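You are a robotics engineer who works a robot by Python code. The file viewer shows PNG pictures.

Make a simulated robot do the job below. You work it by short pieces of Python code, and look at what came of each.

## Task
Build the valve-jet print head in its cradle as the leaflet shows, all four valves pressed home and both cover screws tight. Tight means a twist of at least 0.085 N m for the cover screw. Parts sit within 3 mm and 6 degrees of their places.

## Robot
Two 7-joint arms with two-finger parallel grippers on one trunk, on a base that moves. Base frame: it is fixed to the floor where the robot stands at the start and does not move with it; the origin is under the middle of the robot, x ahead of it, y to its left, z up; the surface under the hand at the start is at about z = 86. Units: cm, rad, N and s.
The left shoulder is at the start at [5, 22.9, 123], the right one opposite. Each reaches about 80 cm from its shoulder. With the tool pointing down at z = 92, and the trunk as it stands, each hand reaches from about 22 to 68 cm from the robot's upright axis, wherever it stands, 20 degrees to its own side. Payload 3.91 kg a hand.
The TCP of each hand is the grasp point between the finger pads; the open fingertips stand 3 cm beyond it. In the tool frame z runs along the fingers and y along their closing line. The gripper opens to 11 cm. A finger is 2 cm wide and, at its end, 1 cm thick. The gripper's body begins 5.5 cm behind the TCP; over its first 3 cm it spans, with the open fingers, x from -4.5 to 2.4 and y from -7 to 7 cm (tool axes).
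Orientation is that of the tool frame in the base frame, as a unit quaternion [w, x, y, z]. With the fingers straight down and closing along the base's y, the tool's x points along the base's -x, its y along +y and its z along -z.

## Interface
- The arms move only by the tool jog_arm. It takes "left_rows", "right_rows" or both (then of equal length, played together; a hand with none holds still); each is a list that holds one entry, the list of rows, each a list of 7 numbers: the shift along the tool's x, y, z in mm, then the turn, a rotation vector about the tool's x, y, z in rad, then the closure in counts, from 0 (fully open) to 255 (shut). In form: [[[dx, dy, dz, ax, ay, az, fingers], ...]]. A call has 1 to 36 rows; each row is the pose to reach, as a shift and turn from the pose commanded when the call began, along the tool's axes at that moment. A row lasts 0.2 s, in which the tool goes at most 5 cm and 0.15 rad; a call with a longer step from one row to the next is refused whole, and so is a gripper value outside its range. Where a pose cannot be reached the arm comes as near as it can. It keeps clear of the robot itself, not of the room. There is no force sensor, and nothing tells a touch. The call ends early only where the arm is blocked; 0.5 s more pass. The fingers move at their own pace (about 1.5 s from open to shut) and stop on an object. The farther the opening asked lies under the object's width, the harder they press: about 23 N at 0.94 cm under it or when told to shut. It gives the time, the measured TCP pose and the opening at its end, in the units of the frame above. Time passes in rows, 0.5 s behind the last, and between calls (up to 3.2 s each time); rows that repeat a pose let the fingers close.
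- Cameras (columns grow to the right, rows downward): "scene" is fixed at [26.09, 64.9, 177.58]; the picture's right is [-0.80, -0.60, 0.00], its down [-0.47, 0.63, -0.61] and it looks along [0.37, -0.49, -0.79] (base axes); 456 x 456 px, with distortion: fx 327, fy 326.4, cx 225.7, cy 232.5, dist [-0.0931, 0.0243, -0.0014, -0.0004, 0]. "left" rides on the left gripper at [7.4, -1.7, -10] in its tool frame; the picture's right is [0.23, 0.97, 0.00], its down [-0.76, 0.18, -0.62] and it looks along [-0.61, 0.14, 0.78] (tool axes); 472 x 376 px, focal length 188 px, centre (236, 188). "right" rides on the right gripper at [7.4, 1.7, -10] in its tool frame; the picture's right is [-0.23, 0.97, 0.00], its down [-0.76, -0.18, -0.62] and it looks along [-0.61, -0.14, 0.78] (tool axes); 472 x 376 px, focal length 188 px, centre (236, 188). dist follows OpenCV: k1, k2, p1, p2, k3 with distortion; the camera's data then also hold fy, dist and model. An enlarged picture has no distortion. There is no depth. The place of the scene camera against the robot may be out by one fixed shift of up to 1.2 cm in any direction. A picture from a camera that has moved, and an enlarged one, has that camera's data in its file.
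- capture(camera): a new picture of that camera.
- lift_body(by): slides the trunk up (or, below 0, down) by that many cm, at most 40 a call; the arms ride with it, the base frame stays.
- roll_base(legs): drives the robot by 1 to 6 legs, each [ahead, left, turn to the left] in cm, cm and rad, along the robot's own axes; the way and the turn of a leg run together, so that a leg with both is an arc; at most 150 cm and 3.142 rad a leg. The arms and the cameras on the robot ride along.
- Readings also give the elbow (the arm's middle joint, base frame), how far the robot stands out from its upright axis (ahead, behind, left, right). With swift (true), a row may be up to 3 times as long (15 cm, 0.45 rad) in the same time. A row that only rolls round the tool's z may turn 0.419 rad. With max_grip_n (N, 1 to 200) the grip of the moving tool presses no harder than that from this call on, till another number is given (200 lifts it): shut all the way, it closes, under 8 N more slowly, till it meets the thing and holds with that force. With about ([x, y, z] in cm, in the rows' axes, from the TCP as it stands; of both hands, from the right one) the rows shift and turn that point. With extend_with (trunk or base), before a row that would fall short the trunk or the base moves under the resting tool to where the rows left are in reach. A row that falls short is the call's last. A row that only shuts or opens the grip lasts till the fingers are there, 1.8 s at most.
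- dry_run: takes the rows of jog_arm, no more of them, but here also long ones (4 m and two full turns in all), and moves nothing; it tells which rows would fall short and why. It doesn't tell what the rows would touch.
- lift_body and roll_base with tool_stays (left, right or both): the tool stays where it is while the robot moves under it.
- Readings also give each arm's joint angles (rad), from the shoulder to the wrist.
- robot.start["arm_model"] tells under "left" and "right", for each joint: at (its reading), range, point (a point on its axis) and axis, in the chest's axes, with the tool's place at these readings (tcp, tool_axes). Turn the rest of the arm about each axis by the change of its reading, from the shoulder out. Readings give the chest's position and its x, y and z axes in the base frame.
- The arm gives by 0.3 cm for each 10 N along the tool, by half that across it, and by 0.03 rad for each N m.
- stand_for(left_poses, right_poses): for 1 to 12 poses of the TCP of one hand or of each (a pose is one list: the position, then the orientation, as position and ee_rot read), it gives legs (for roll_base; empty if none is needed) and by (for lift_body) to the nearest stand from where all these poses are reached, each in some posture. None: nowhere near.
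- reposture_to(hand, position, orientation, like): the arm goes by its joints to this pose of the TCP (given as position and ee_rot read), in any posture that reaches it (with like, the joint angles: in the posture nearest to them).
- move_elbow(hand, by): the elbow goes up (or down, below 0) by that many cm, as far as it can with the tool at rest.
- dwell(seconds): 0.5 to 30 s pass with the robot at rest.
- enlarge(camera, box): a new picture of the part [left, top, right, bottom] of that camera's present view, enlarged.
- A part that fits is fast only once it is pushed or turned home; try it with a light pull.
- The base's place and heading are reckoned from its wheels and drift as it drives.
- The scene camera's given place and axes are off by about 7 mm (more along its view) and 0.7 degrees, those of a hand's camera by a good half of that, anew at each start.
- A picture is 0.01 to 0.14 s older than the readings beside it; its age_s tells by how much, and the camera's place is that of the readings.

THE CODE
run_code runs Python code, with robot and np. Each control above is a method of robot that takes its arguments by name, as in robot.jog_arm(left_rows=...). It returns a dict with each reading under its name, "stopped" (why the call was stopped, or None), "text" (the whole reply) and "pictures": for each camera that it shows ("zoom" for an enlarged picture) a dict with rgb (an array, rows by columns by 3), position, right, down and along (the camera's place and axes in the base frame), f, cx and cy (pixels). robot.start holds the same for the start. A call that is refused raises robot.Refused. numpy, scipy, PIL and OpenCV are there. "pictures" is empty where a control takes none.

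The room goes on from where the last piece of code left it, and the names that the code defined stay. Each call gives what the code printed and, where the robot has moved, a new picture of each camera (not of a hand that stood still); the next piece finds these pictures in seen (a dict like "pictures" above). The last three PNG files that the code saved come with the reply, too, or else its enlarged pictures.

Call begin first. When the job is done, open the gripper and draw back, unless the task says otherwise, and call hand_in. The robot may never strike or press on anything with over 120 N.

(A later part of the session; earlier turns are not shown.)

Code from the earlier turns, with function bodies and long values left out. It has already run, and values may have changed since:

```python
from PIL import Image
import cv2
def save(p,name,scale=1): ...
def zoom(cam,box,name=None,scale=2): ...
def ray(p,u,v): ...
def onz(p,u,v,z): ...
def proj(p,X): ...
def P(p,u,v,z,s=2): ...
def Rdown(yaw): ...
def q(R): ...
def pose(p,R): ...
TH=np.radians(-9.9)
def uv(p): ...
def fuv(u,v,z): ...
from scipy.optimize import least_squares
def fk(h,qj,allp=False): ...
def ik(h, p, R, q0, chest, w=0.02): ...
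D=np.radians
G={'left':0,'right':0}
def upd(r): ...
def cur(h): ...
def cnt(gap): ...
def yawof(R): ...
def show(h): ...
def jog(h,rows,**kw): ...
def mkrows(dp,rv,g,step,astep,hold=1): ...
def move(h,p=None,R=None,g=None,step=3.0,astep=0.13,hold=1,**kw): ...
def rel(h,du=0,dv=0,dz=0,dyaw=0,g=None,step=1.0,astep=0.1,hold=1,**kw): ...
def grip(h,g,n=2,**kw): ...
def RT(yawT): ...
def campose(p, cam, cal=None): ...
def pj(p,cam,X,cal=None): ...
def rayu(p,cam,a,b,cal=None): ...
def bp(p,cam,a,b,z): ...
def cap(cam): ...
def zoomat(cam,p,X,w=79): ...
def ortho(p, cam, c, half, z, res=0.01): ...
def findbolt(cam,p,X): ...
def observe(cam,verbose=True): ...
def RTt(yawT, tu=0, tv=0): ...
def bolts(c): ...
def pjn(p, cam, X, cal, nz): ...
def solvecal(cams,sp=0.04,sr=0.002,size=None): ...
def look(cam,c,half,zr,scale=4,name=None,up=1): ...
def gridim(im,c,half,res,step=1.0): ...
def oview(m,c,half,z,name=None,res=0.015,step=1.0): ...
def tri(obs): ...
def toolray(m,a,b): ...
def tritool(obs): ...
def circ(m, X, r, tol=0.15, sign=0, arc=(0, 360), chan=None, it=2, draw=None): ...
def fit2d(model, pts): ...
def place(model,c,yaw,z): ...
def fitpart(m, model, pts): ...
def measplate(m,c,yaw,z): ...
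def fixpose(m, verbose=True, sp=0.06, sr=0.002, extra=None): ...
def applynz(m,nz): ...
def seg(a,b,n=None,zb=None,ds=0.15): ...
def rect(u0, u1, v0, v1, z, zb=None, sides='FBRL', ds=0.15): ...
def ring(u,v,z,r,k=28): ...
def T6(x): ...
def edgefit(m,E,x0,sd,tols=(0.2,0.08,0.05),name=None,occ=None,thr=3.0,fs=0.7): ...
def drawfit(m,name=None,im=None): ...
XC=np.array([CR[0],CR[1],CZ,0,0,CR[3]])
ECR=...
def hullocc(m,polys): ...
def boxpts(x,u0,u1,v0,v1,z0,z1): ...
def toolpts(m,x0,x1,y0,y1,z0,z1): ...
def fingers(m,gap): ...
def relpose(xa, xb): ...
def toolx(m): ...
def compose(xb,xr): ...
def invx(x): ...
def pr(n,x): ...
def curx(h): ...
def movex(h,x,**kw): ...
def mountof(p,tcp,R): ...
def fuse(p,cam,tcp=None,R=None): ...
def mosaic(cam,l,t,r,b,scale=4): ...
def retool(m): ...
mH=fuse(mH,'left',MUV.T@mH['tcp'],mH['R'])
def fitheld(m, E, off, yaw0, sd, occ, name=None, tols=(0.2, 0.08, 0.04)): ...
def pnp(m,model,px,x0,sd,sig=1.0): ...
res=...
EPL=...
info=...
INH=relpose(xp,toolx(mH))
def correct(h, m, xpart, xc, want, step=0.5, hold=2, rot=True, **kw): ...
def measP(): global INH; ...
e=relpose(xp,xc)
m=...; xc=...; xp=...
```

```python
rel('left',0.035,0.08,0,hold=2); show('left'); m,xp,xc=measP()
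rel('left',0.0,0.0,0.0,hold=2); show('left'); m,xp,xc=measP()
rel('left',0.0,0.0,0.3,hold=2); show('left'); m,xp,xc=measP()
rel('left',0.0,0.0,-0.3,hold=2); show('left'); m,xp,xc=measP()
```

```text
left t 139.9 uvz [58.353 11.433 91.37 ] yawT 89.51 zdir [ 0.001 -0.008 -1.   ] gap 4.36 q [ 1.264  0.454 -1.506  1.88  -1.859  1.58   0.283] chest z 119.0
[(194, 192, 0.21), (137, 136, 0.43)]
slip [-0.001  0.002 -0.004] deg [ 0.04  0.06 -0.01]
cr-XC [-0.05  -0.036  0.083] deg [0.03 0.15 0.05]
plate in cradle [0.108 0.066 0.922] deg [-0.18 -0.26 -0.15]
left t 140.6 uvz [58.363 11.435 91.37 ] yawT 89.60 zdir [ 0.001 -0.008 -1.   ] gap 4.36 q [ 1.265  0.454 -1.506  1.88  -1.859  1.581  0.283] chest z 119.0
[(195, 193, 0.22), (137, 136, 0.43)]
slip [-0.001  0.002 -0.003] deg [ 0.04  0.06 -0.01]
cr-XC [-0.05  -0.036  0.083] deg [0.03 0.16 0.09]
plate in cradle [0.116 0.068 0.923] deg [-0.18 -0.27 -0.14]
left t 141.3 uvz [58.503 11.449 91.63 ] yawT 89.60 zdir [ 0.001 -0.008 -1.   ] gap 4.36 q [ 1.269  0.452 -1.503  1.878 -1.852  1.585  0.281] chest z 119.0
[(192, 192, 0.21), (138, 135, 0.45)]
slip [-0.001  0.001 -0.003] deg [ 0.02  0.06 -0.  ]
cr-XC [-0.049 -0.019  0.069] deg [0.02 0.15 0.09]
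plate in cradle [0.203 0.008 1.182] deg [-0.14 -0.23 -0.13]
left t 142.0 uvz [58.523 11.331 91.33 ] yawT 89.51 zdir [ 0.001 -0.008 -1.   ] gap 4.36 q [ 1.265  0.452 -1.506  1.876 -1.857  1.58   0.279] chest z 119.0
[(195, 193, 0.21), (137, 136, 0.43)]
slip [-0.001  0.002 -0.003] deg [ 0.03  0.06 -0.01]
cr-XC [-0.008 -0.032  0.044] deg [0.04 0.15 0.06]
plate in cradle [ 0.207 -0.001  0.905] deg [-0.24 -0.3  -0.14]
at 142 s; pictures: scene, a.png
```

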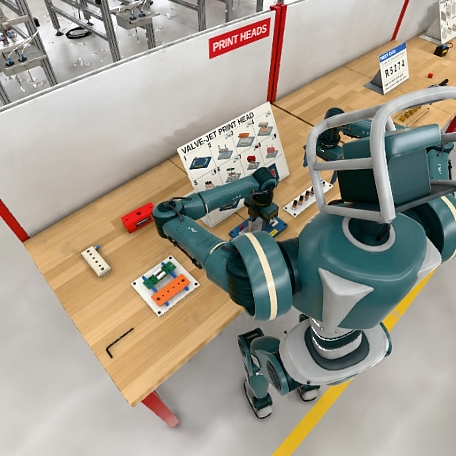

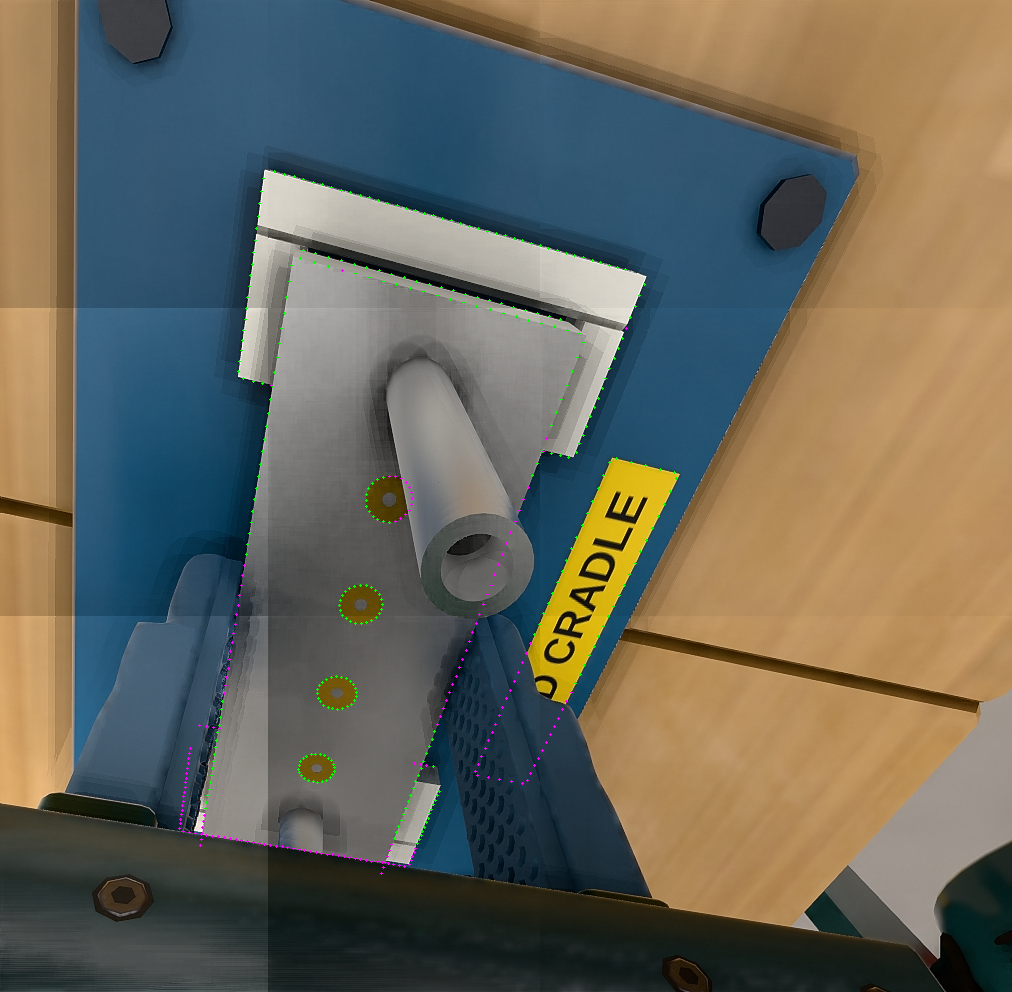

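```python
def lift(by): return upd(robot.lift_body(by=float(by)))
lift(0.5); show('left'); m,xp,xc=measP()
lift(-0.25); show('left'); m,xp,xc=measP()
lift(-0.25); show('left'); m,xp,xc=measP()
```

```text
left t 142.7 uvz [58.541 11.232 91.73 ] yawT 89.60 zdir [ 0.001 -0.008 -1.   ] gap 4.36 q [ 1.281  0.454 -1.517  1.88  -1.845  1.574  0.286] chest z 119.19
[(192, 189, 0.23), (140, 139, 0.42)]
slip [-0.     0.001 -0.003] deg [ 0.05  0.05 -0.01]
cr-XC [ 0.04  -0.157  0.017] deg [0.03 0.14 0.1 ]
plate in cradle [0.147 0.03  1.373] deg [-0.22 -0.28 -0.1 ]
left t 143.2 uvz [58.532 11.342 91.58 ] yawT 89.51 zdir [ 0.001 -0.008 -1.   ] gap 4.36 q [ 1.279  0.452 -1.518  1.878 -1.848  1.571  0.284] chest z 119.19
[(194, 193, 0.23), (137, 134, 0.43)]
slip [-0.001  0.    -0.002] deg [ 0.03  0.06 -0.01]
cr-XC [ 0.036 -0.078  0.029] deg [0.02 0.15 0.07]
plate in cradle [0.172 0.022 1.187] deg [-0.22 -0.25 -0.12]
left t 143.8 uvz [58.536 11.373 91.28 ] yawT 89.51 zdir [ 0.001 -0.008 -1.   ] gap 4.36 q [ 1.274  0.452 -1.524  1.874 -1.854  1.566  0.283] chest z 119.19
[(194, 189, 0.24), (137, 136, 0.44)]
slip [-0.001  0.002 -0.003] deg [ 0.05  0.06 -0.01]
cr-XC [-0.009 -0.076  0.053] deg [0.03 0.15 0.1 ]
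plate in cradle [0.189 0.018 0.867] deg [-0.19 -0.28 -0.15]
at 144 s; pictures: scene, a.png
```

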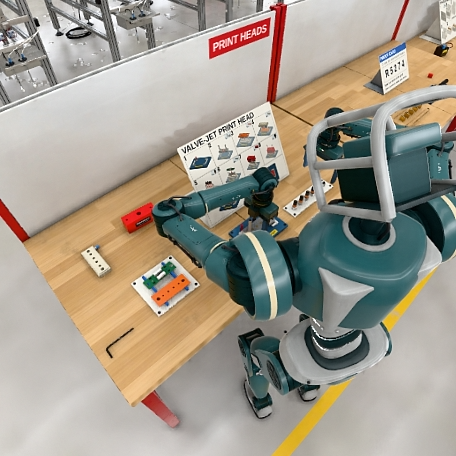

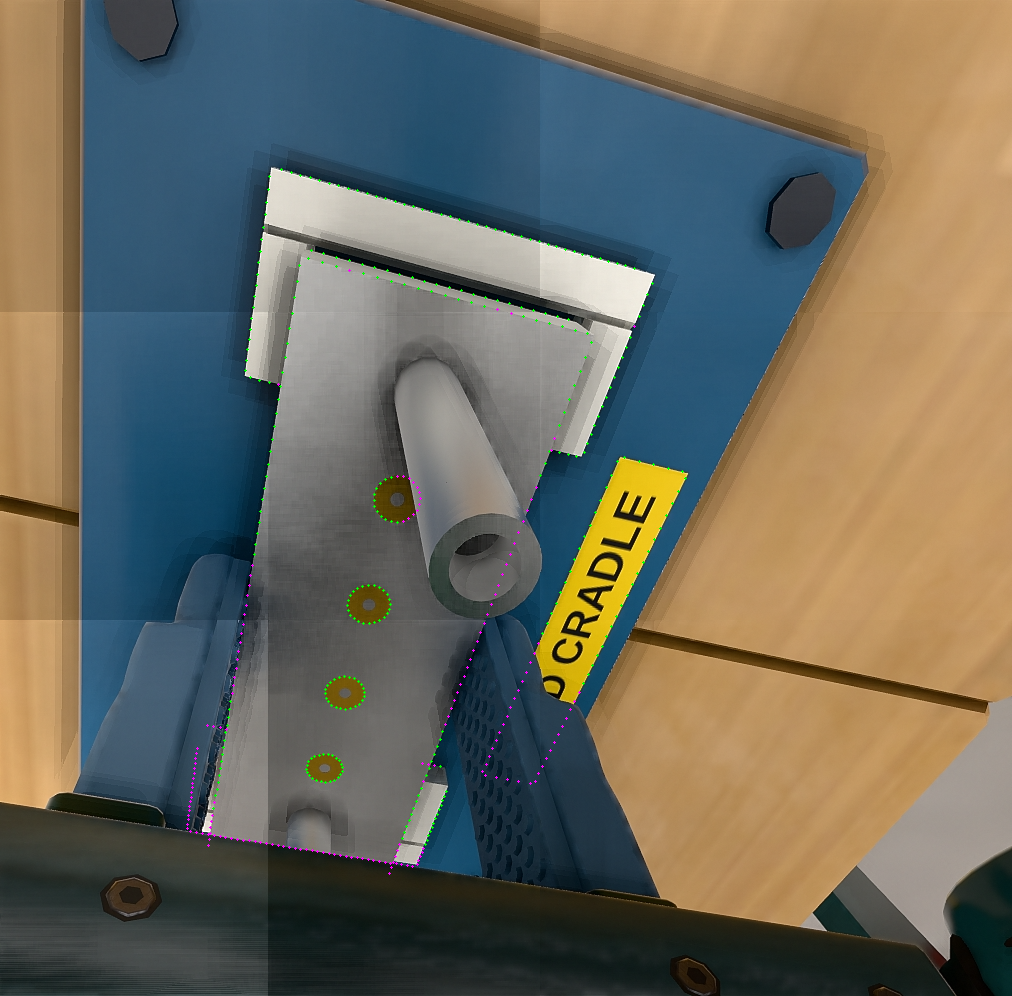

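```python
for k in range(6):
    e=relpose(xp,xc)
    if np.abs(e[:2]).max()<0.05: break
    rel('left',-e[0]*0.8,-e[1]*0.8,0.95-e[2],hold=2); m,xp,xc=measP()
e=relpose(xp,xc)
if np.abs(e[:2]).max()<0.06:
    lift(-0.5); show('left'); m,xp,xc=measP()
```

```text
[(195, 190, 0.21), (136, 134, 0.44)]
slip [-0.001  0.001 -0.003] deg [ 0.    0.07 -0.  ]
cr-XC [ 0.05  -0.026 -0.021] deg [0.03 0.15 0.07]
plate in cradle [0.049 0.011 0.985] deg [-0.27 -0.27 -0.12]
left t 145.3 uvz [58.227 11.401 90.81 ] yawT 89.60 zdir [ 0.001 -0.008 -1.   ] gap 4.36 q [ 1.292  0.452 -1.527  1.885 -1.838  1.567  0.295] chest z 118.23
[(192, 186, 0.28), (133, 132, 0.45)]
slip [ 0.     0.002 -0.003] deg [-0.04  0.07 -0.03]
cr-XC [-0.073 -0.067  0.001] deg [0.05 0.15 0.07]
plate in cradle [-0.021  0.036  0.508] deg [-0.31 -0.25 -0.16]
at 145 s; pictures: scene, right, left, a.png
```

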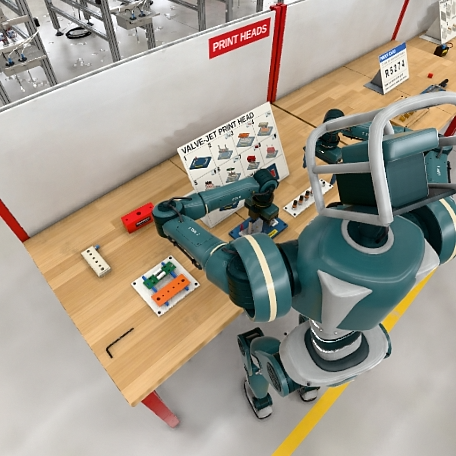

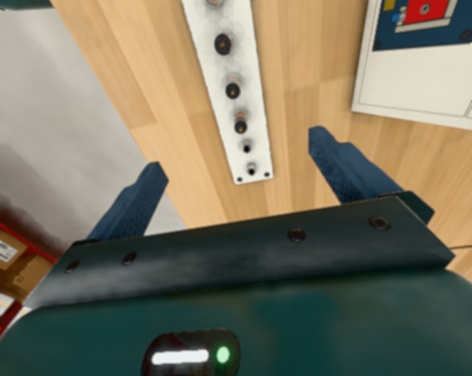

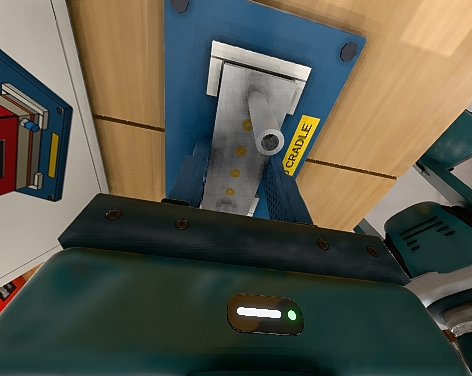

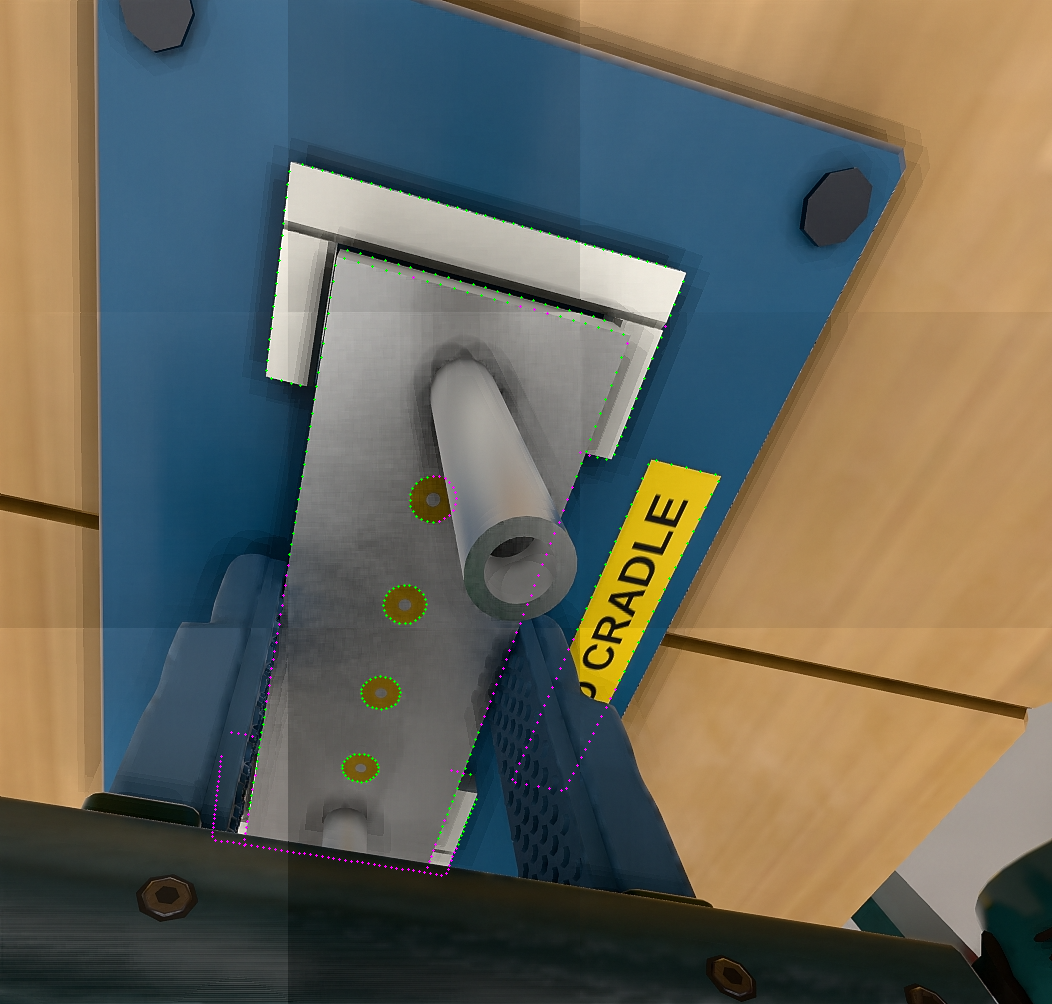

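```python
lift(-0.55); show('left'); m,xp,xc=measP()
grip('left',cnt(6.5),n=3)
rel('left',0,0,9,step=1.5,hold=2); show('left')
mPl=look('left',(58.3,11.3),(6,9),(87,94),4)
occ=hullocc(mPl,fingers(mPl,6.5)+[boxpts(XC,-.5,.5,-5.2,-4.2,1.2,7.4),boxpts(XC,-.5,.5,4.2,5.2,1.2,7.4)])
xc,i2=edgefit(mPl,ECR,XC,[.1,.1,.1,.002,.002,.005],occ=occ); im=drawfit(mPl)
xp,i1=edgefit(mPl,EPL,xc,[.2,.2,.2,.01,.003,.02],tols=(0.06,0.04),occ=occ); drawfit(mPl,'b.png',im)
print([(i['ok'],i['inl'],i['rms']) for i in(i1,i2)]); pr('cr-XC',xc-XC); pr('plate in cradle',relpose(xp,xc))
R,t=T6(xp)
for hz in(7.3,7.4,7.5,7.6):
    for sv in(-1,1):
        f=circ(mPl,R@np.array([0,4.7*sv,hz])+t,0.31,0.1); print(hz,R.T@(f[0]-t),f[1:])
```

```text
left t 146.1 uvz [58.227 11.34  90.3  ] yawT 89.51 zdir [ 0.005 -0.004 -1.   ] gap 4.36 q [ 1.283  0.449 -1.524  1.881 -1.847  1.571  0.293] chest z 117.86
[(194, 169, 0.27), (131, 129, 0.48)]
slip [0.    0.001 0.002] deg [ 0.16  0.06 -0.03]
cr-XC [-0.063 -0.089 -0.083] deg [0.07 0.14 0.1 ]
plate in cradle [-0.013  0.021  0.014] deg [ 0.08 -0.4  -0.18]
left t 149.2 uvz [58.293 11.372 99.23 ] yawT 89.51 zdir [ 0.005 -0.004 -1.   ] gap 6.46 q [ 1.424  0.449 -1.398  1.922 -1.663  1.716  0.323] chest z 117.86
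[(249, 222, 0.16), (231, 231, 0.32)]
cr-XC [-0.053 -0.072  0.022] deg [-0.1   0.12  0.1 ]
plate in cradle [-0.023  0.024  0.024] deg [ 0.29  0.01 -0.11]
7.3 [-0.047 -4.639  7.3  ] (np.float64(0.32092727396609866), np.float64(0.8472222222222223))
7.3 [0.008 4.753 7.3  ] (np.float64(0.3970028149104531), np.float64(0.5833333333333334))
7.4 [-0.035 -4.656  7.4  ] (np.float64(0.31858530081440395), np.float64(0.861111111111111))
7.4 [-0.028  4.776  7.4  ] (np.float64(0.315860991160968), np.float64(1.0))
7.5 [-0.022 -4.671  7.5  ] (np.float64(0.3160611376003744), np.float64(0.861111111111111))
7.5 [-0.016  4.698  7.5  ] (np.float64(0.31335866669346313), np.float64(1.0))
7.6 [-0.01  -4.687  7.6  ] (np.float64(0.3137805549144987), np.float64(0.8472222222222222))
7.6 [-0.004  4.62   7.6  ] (np.float64(0.31143895010007955), np.float64(1.0))
at 149 s; pictures: scene, right, left, a.png, b.png
```

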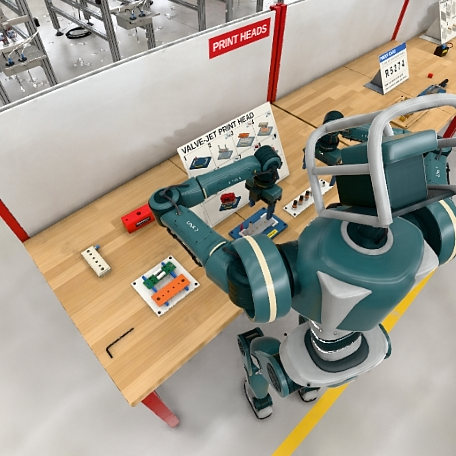

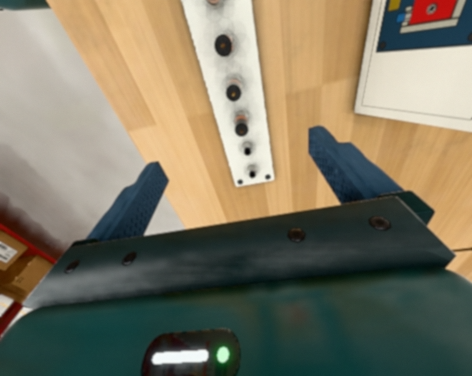

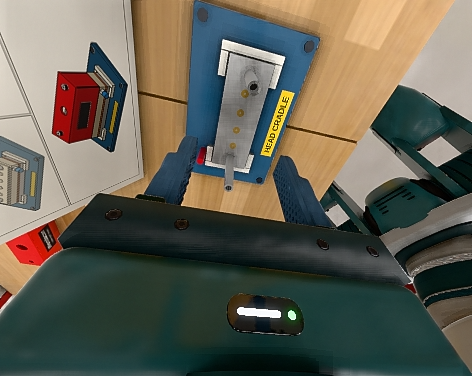

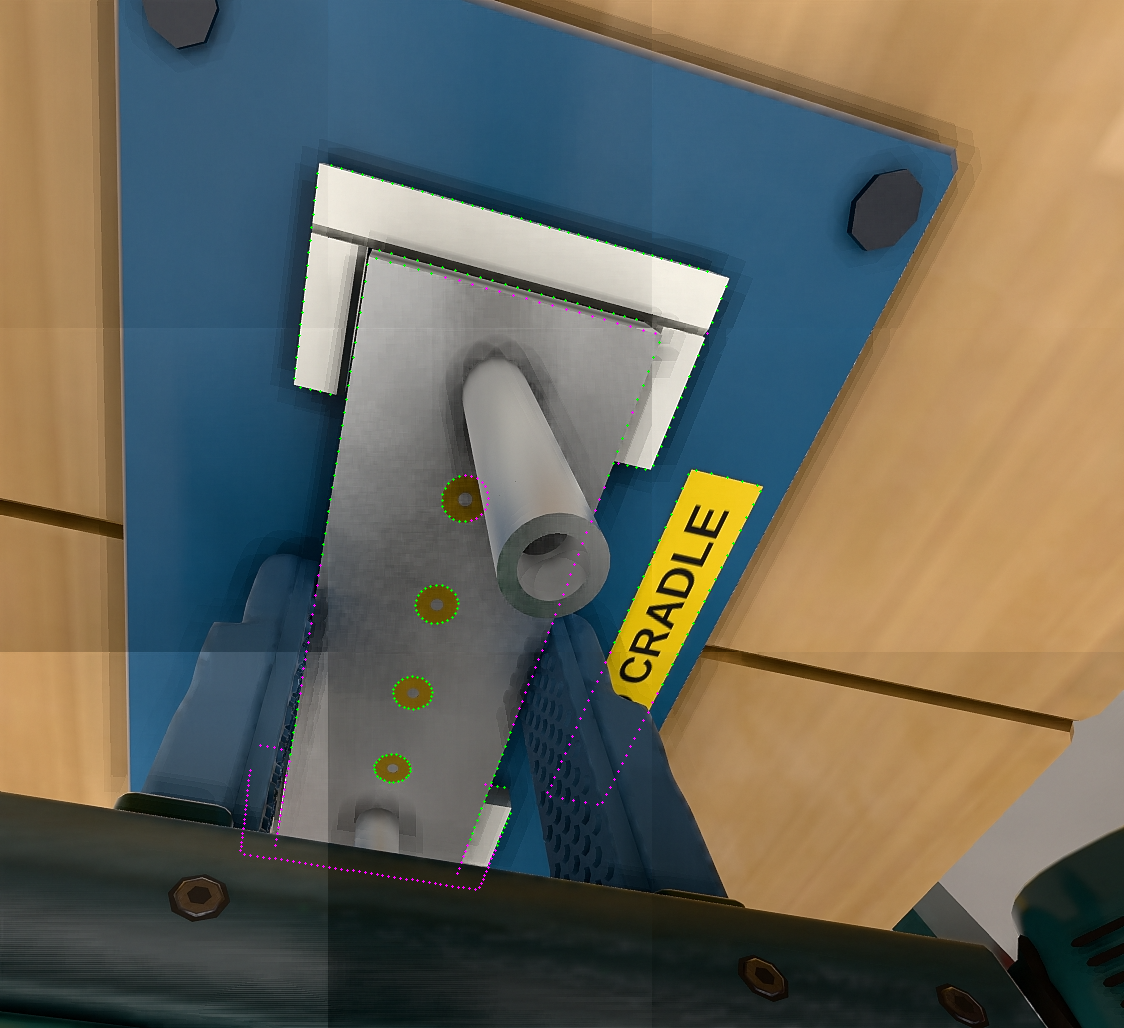

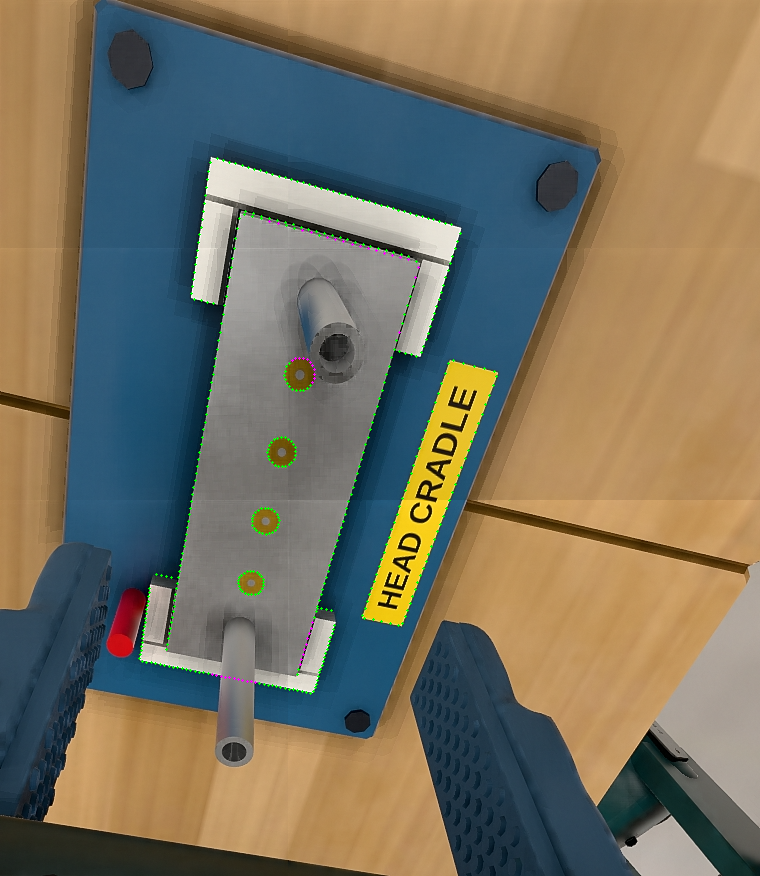

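```python
POSTH=7.48
move('left',fuv(58.3,11.3,103),RT(90),g=0)
move('left',fuv(62,49,100),RT(90),hold=2); show('left')
mG1=look('left',(63,47.5),(7,7.5),(86,89),4,'a.png')
move('left',fuv(64,47.5,100),RT(0),hold=2); show('left')
mG2=look('left',(63,47.5),(7,7.5),(86,89),4,'b.png')
```

```text
left t 154.2 uvz [62.224 49.048 99.95 ] yawT 90.08 zdir [-0.004  0.001 -1.   ] gap 11.0 q [ 1.325  1.836 -1.333  2.327 -1.52   1.529 -0.627] chest z 118.19
left t 157.9 uvz [ 63.933  47.225 100.09 ] yawT -0.20 zdir [-0.002 -0.002 -1.   ] gap 11.0 q [ 1.304  1.747 -1.297  2.276 -1.525  1.546 -2.164] chest z 118.19
at 158 s; pictures: scene, left, a.png, b.png
```

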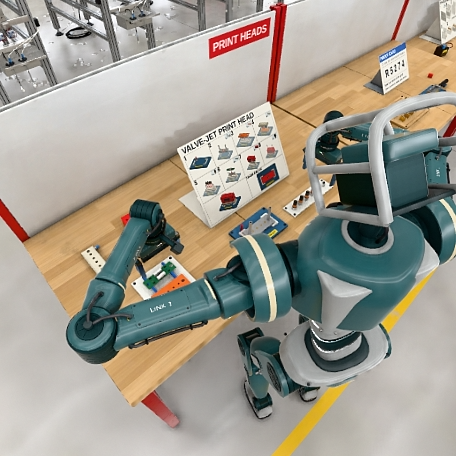

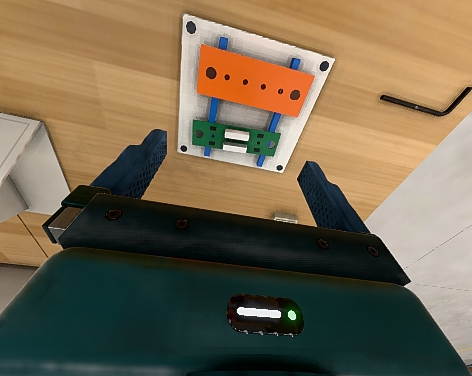

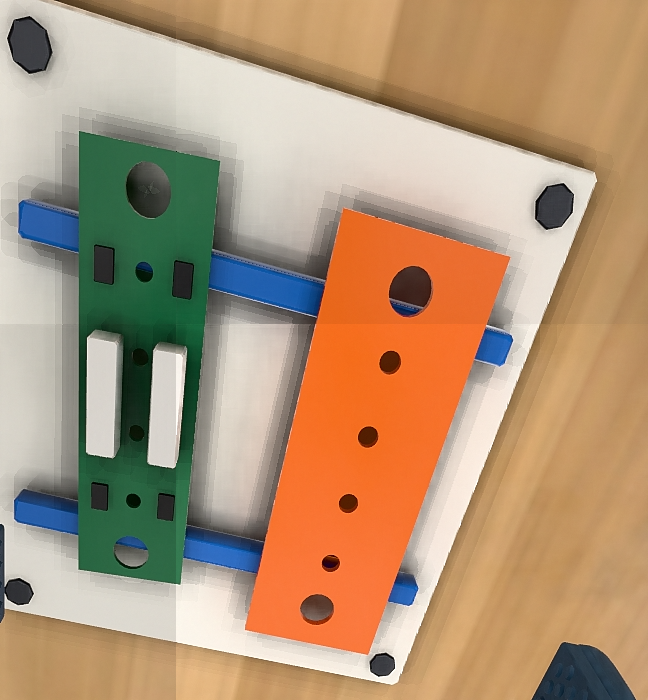

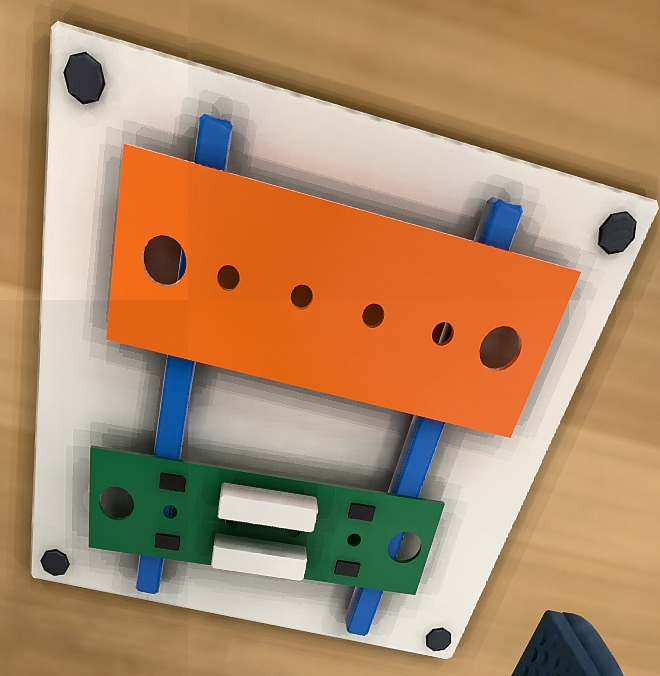

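```python
pts={'g_BR':((344,209),(107,338)),'g_FR':((509,256),(125,145)),'g_FL':((367,654),(580,272)),'g_BL':((246,629),(511,437)),'gh1':((411,291),(165,259)),'gh2':((317,609),(500.5,348)),'gs1':((390,362),(228,277)),'gs2':((368,437),(301.5,296)),'gs3':((348,503),(373,315)),'gs4':((330.5,563),(442.5,333)),
'p_BR':((80,132),(90,547)),'p_FR':((220,161),(92,447)),'p_FL':((181,584),(443,503)),'p_BL':((79,569),(415,594)),'ph1':((148.5,190),(116,503)),'ph2':((131,552),(404.5,547)),
'connB_Rb':((88,337),(213,569)),'connF_Lf':((176,467),(317,510)),'bolt1':((554,206),(85,77)),'bolt2':((382,664),(617,232)),'rail':((512,343),(202,122))}
for k,(a,b) in pts.items(): print(k,*tri([(mG1,*a),(mG2,*b)]))
oview(mG1,(63,47.5),(6.5,7),87.8,'a.png'); oview(mG2,(63,47.5),(6.5,7),87.8,'b.png')
```

```text
g_BR [62.204 42.39  87.7  ] 0.049
g_FR [57.838 42.381 87.652] 0.031
g_FL [57.833 54.433 87.652] 0.062
g_BL [62.204 54.424 87.688] 0.032
gh1 [59.996 43.673 87.574] 0.046
gh2 [60.013 53.134 87.658] 0.051
gs1 [60.016 45.375 87.699] 0.054
gs2 [60.012 47.39  87.717] 0.061
gs3 [60.022 49.404 87.678] 0.057
gs4 [60.017 51.413 87.689] 0.059
p_BR [68.642 42.419 87.61 ] 0.028
p_FR [65.358 42.197 87.545] 0.028
p_FL [64.609 53.223 87.697] 0.065
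p_BL [67.925 53.505 87.597] 0.056
ph1 [66.934 43.12  87.642] 0.049
ph2 [66.35  52.562 87.57 ] 0.045
connB_Rb [67.968 46.466 88.669] 0.015
connF_Lf [65.283 49.185 88.748] 0.02
bolt1 [56.805 41.127 86.438] 0.047
bolt2 [56.807 55.438 86.392] 0.055
rail [56.998 44.159 87.88 ] 0.054
at 158 s; pictures: a.png, b.png
```

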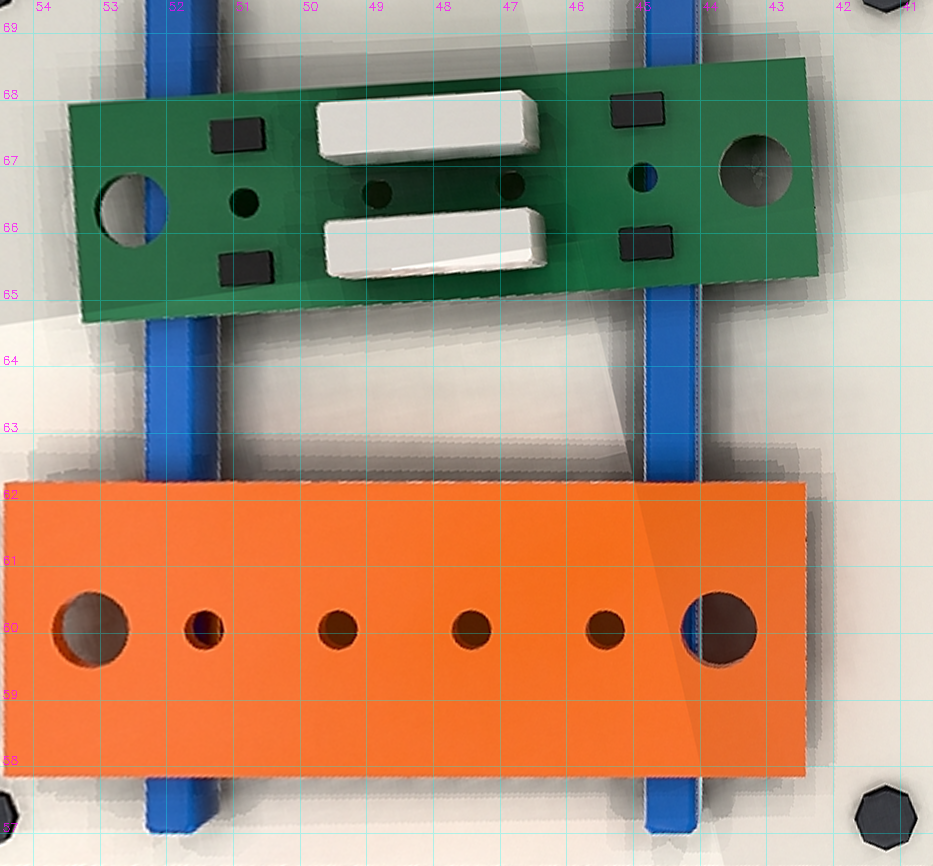

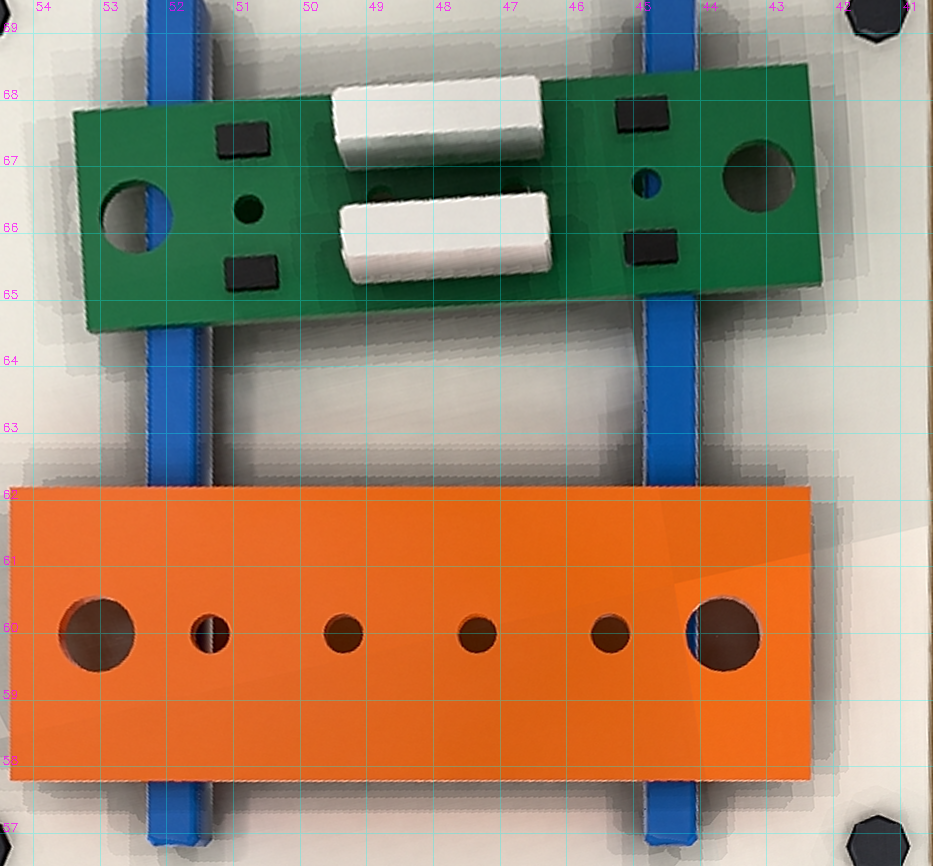

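```python
def holes(z,rb,rs,k=28):
    o=[]
    for v_ in(-4.7,4.7): o+=ring(0,v_,z,rb,k)
    for v_ in(-3,-1,1,3): o+=ring(0,v_,z,rs,16)
    return o
EGA=rect(-2.2,2.2,-6,6,0.3,0,ds=0.2)+holes(0.3,0.56,0.29)
for mm in(mG1,mG2):
    xg,info=edgefit(mm,EGA,[60.02,48.4,87.4,0,0,0],[.2,.2,.2,.002,.002,.02],tols=(0.12,0.05,0.03),name='a.png'); pr('g',xg); print(info)
move('left',fuv(60.02,48.4,97),RT(90),g=cnt(5.8))
move('left',fuv(60.02,48.4,91.8),RT(90),step=1.5,hold=2); show('left')
m=look('left',(60,48.4),(3,6.5),(87,88),4)
xg,info=edgefit(m,EGA,[60.02,48.4,87.4,0,0,0],[.2,.2,.2,.002,.002,.02],tols=(0.25,0.08,0.03),name='b.png',occ=hullocc(m,fingers(m,5.8))); pr('g',xg); print(info,xg[:3]-m['tcp'],yawof(m['R'])-np.degrees(TH))
```

```text
g [60.057 48.413 87.547] deg [0.01 0.01 0.01]
{'n': 284, 'ok': 284, 'inl': 276, 'rms': 0.23, 'sd': array([0.004, 0.005, 0.017, 0.002, 0.002, 0.001])}
g [59.989 48.342 87.524] deg [-0.02 -0.03  0.01]
{'n': 284, 'ok': 284, 'inl': 261, 'rms': 0.28, 'sd': array([0.003, 0.004, 0.014, 0.002, 0.002, 0.001])}
left t 163.2 uvz [60.047 48.435 91.85 ] yawT 89.67 zdir [ 0.001  0.002 -1.   ] gap 5.79 q [ 1.194  1.817 -1.557  2.375 -1.768  1.264 -0.538] chest z 118.23
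g [60.036 48.387 87.537] deg [-0.    0.01 -0.02]
{'n': 284, 'ok': 284, 'inl': 274, 'rms': 0.26, 'sd': array([0.002, 0.004, 0.009, 0.001, 0.002, 0.001])} [-0.048 -0.019 -4.293] 89.71045333550258
at 163 s; pictures: scene, left, a.png, b.png
```

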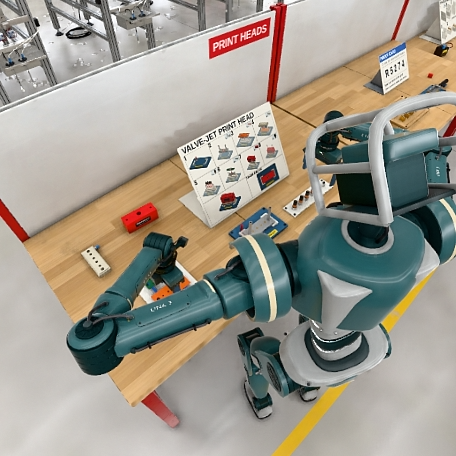

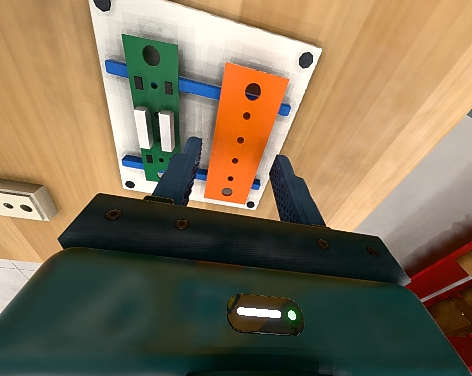

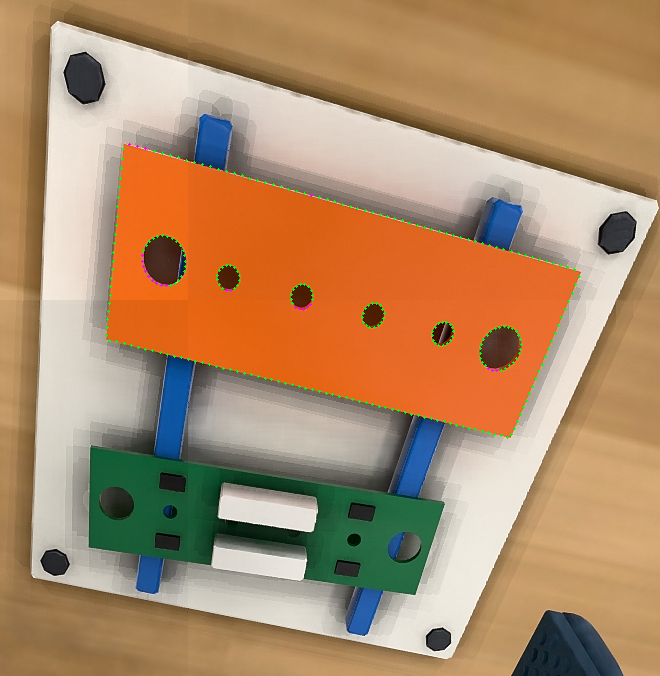

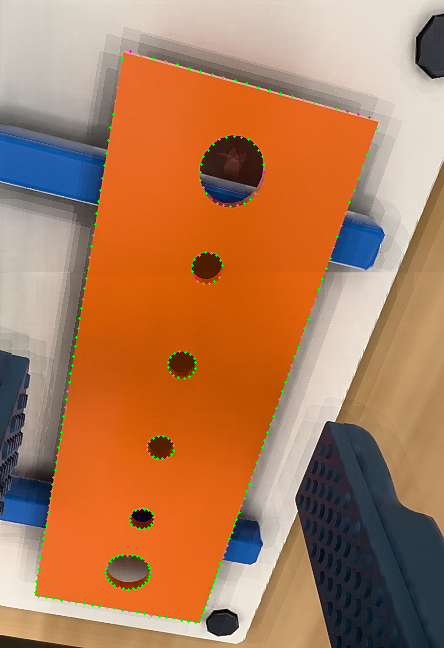

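```python
rel('left',-0.04,0,-1.6,dyaw=0.3,hold=2); show('left')
grip('left',255,n=6,max_grip_n=12); show('left')
rel('left',0,0,2.5,step=0.8); rel('left',0,0,8,step=2,hold=2); show('left')
m=look('left',uv(cur('left')[0]),(3,6.5),(97,99),4)
xg=fitheld(m,EGA,[-0.03,0,-2.7],90,[.2,.2,.2,.02,.01,.02],lambda x0:hullocc(m,fingers(m,4.4)),'a.png',tols=(0.2,0.08,0.04))
INH=relpose(xg,toolx(m))
```

```text
left t 164.3 uvz [60.159 48.373 90.16 ] yawT 89.67 zdir [ 0.001  0.002 -1.   ] gap 5.79 q [ 1.164  1.794 -1.59   2.356 -1.813  1.216 -0.522] chest z 118.23
left t 166.5 uvz [60.171 48.365 90.17 ] yawT 90.17 zdir [ 0.  0. -1.] gap 4.36 q [ 1.162  1.794 -1.588  2.358 -1.813  1.216 -0.517] chest z 118.23
left t 169.6 uvz [ 59.994  48.213 100.55 ] yawT 90.17 zdir [ 0.  0. -1.] gap 4.36 q [ 1.302  1.881 -1.271  2.412 -1.485  1.539 -0.581] chest z 117.76
   part vs tool [-0.046 -0.016 -2.722] deg [0.   0.24 0.02]
    {'n': 284, 'ok': 222, 'inl': 191, 'rms': 0.31, 'sd': array([0.003, 0.004, 0.011, 0.002, 0.006, 0.001])}
at 170 s; pictures: scene, left, a.png
```

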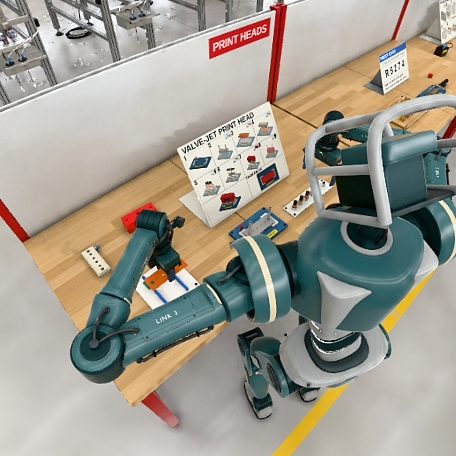

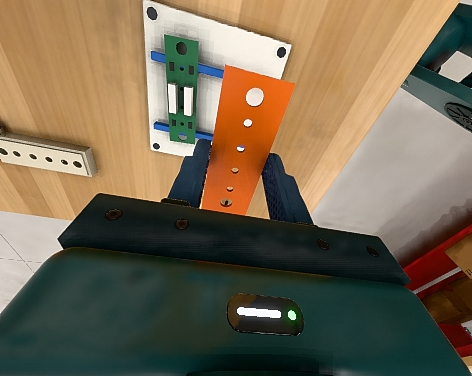

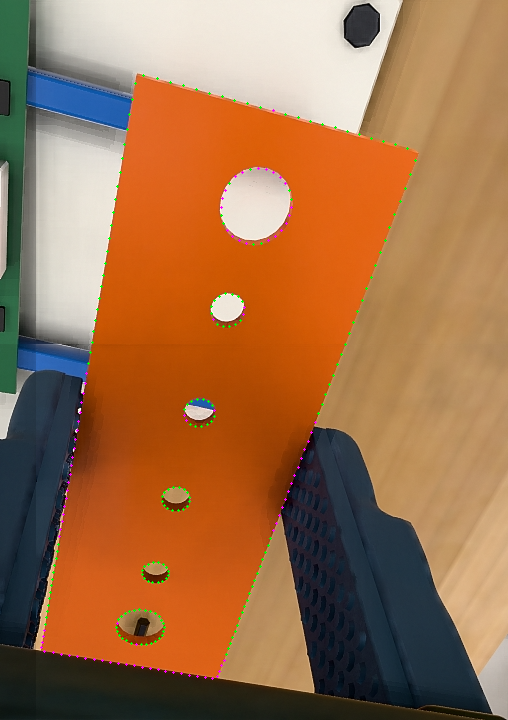

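```python
R,t=T6(xg)
for v_ in(-4.7,4.7):
    f=circ(m,R@np.array([0,v_,0.3])+t,0.55,0.06,arc=(170,370)); print(R.T@(f[0]-t),f[1:])
def arc(u,v,z,r,a0=180,a1=360,k=20):
    return [np.r_[u+r*np.cos(a),v+r*np.sin(a),z,-np.sin(a),np.cos(a),0,0,0,0,np.nan] for a in np.radians(np.linspace(a0,a1,k))]
def holesnear(z,rb,rs):
    o=[]
    for v_ in(-4.7,4.7): o+=arc(0,v_,z,rb,190,370,24)
    for v_ in(-3,-1,1,3): o+=arc(0,v_,z,rs,180,360,12)
    return o
EGA=rect(-2.2,2.2,-6,6,0.3,0.1,ds=0.2)+holesnear(0.3,0.55,0.29)
xg=fitheld(m,EGA,[-0.04,-0.01,-2.72],90,[.2,.2,.2,.02,.01,.02],lambda x0:hullocc(m,fingers(m,4.4)),None,tols=(0.05,0.03))
INH=relpose(xg,toolx(m))
def measH(E,gap,box,name='a.png',sd=(.2,.2,.2,.01,.004,.02),extra=lambda xc:[],zr=(87,96),h='left',half=(6,9),show_=True):
    m=look(h,(58.3,11.3),half,zr,4)
    x0=compose(toolx(m),INH)
    xp,i1=edgefit(m,E,x0,sd,tols=(0.05,0.03),occ=hullocc(m,fingers(m,gap))); im=drawfit(m)
    xc,i2=edgefit(m,ECR,XC,[.1,.1,.1,.0015,.0015,.005],occ=hullocc(m,fingers(m,gap)+[boxpts(xp,*box)]+extra(XC))); im=drawfit(m,None,im)
    R,t=T6(xc)
    for sv in(-1,1):
        a=pj(m,h,np.array(ring(POST[sv][0],POST[sv][1],POSTH,0.5,40))[:,:3]@R.T+t)
        for p_ in a: cv2.circle(im,(int(p_[0]),int(p_[1])),0,(0,255,255),-1)
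    Image.fromarray(im).save(name)
    if show_: print([(i['ok'],i['inl'],i['rms']) for i in(i1,i2)]); pr(' slip',relpose(xp,x0)); pr(' cr-XC',xc-XC)
    pr(' part in cradle',relpose(xp,xc)); return m,xp,xc
POST={-1:(-0.03,-4.68),1:(-0.02,4.72)}
stack=lambda top:(lambda xc:[boxpts(xc,-2.25,2.25,-6.05,6.05,0,top),boxpts(xc,-.5,.5,-5.2,-4.2,1.2,7.5),boxpts(xc,-.5,.5,4.2,5.2,1.2,7.5)])
move('left',fuv(58.33,11.33,102),RT(90))
move('left',fuv(58.33,11.33,98.1),RT(90),step=1.2,hold=2); show('left')
BG=(-2.2,2.2,-6,6,0.1,0.3)
m,xp,xc=measH(EGA,4.4,BG,extra=stack(1.2))
```

```text
[ 0.013 -4.723  0.3  ] (np.float64(0.5557169719685707), np.float64(0.9583333333333334))
[0.002 4.687 0.3  ] (np.float64(0.565446101406605), np.float64(0.9027777777777778))
   part vs tool [-0.046 -0.027 -2.724] deg [-0.13  0.23  0.03]
    {'n': 260, 'ok': 199, 'inl': 167, 'rms': 0.27, 'sd': array([0.003, 0.004, 0.011, 0.002, 0.006, 0.001])}
left t 175.2 uvz [58.403 11.441 98.37 ] yawT 89.51 zdir [ 0.001  0.002 -1.   ] gap 4.36 q [ 1.438  0.449 -1.45   1.916 -1.663  1.672  0.325] chest z 118.23
[(199, 174, 0.35), (100, 100, 0.17)]
 slip [ 0.001 -0.011  0.024] deg [-0.21  0.04  0.02]
 cr-XC [ 0.051 -0.006  0.013] deg [0.01 0.02 0.03]
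 part in cradle [-0.011  0.141  8.408] deg [-0.31  0.19 -0.44]
at 175 s; pictures: scene, left, a.png
```

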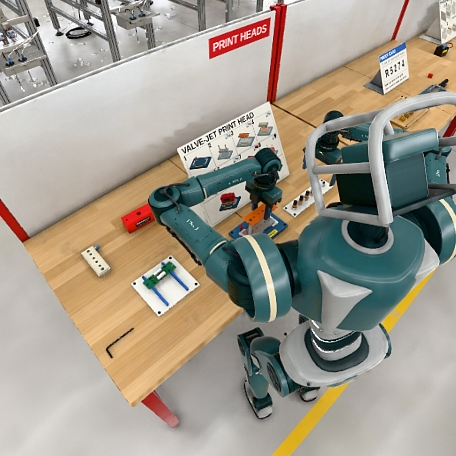

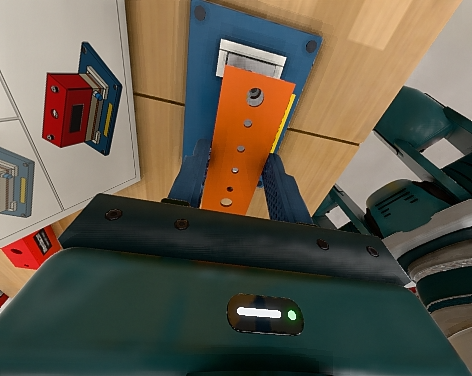

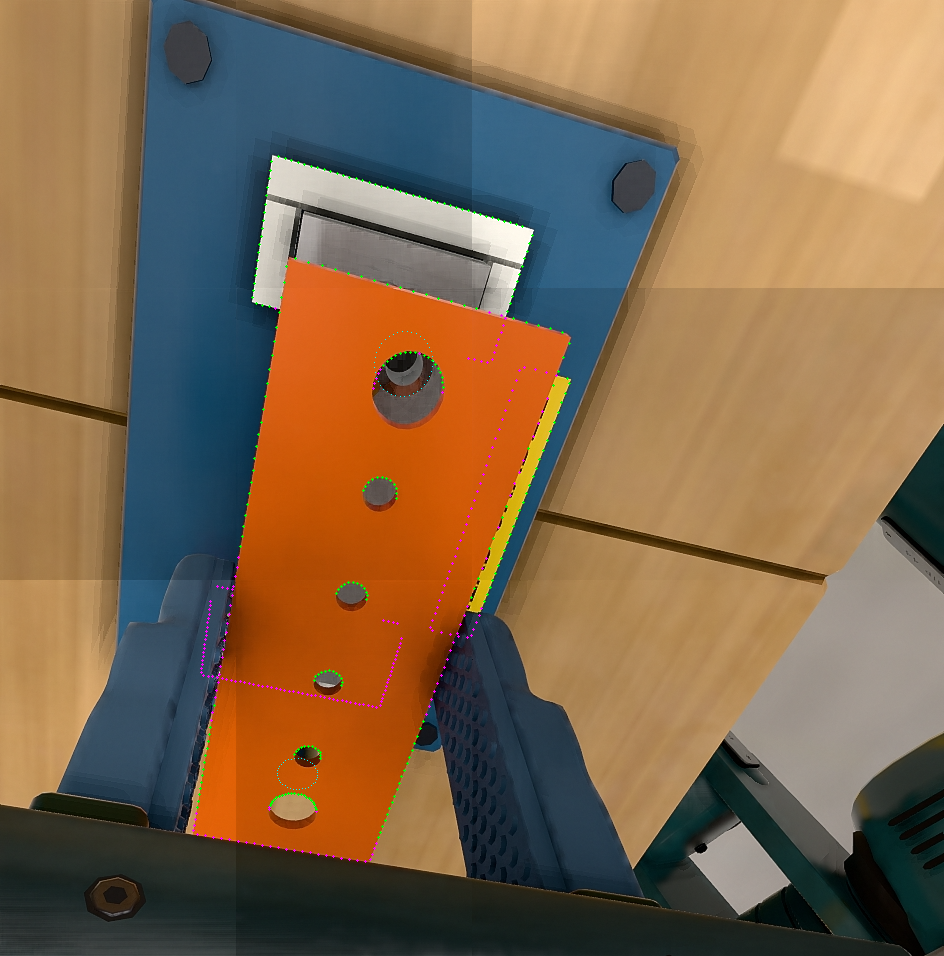

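```python
def servo(meas,want,h='left',tol=0.03,ytol=0.2,ttol=0.5,n=10,ztol=0.15,state=None):
    want=np.array(want,float); m,xp,xc=meas() if state is None else state; hist=[]
    for k in range(n):
        e=relpose(xp,xc)-want; ed=np.degrees(e[3:])
        rotbad=abs(ed[2])>ytol or np.abs(ed[:2]).max()>ttol
        if not rotbad and np.linalg.norm(e[:2])<tol and abs(e[2])<ztol: print('converged',e[:3],ed); return m,xp,xc,True
        g=1.0 if (k==0 or np.linalg.norm(e[:2])>0.2) else 0.7
        w=want.copy(); w[:2]+=e[:2]*(1-g)
        if rotbad:
            w[3:]+=e[3:]*(0.0 if k==0 else 0.3); correct(h,m,xp,xc,w)
        else:
            d=w[:3]-relpose(xp,xc)[:3]; rel(h,d[0],d[1],d[2],step=0.5,hold=2)
        m,xp,xc=meas()
    return m,xp,xc,False
mg=lambda:measH(EGA,4.4,BG,extra=stack(1.2),show_=False)
m,xp,xc,ok=servo(mg,[-0.025,0.02,7.72,0,0,D(-0.06)],state=(m,xp,xc))
```

```text
part in cradle [0.041 0.058 7.659] deg [-0.13  0.13  0.04]
 part in cradle [0.042 0.046 7.762] deg [-0.06  0.15  0.04]
 part in cradle [-0.082 -0.108  7.658] deg [-0.06  0.16  0.02]
 part in cradle [-0.088  0.044  7.744] deg [-0.13  0.22  0.07]
 part in cradle [-0.012 -0.026  7.736] deg [-0.08  0.19  0.05]
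 part in cradle [-0.096  0.045  7.748] deg [-0.17  0.17  0.05]
 part in cradle [-0.022 -0.024  7.723] deg [-0.05  0.16  0.09]
 part in cradle [0.043 0.042 7.724] deg [-0.13  0.16  0.07]
 part in cradle [-0.099  0.042  7.728] deg [-0.09  0.16  0.06]
 part in cradle [0.029 0.045 7.713] deg [-0.15  0.17  0.06]
at 183 s; pictures: scene, left, a.png
```

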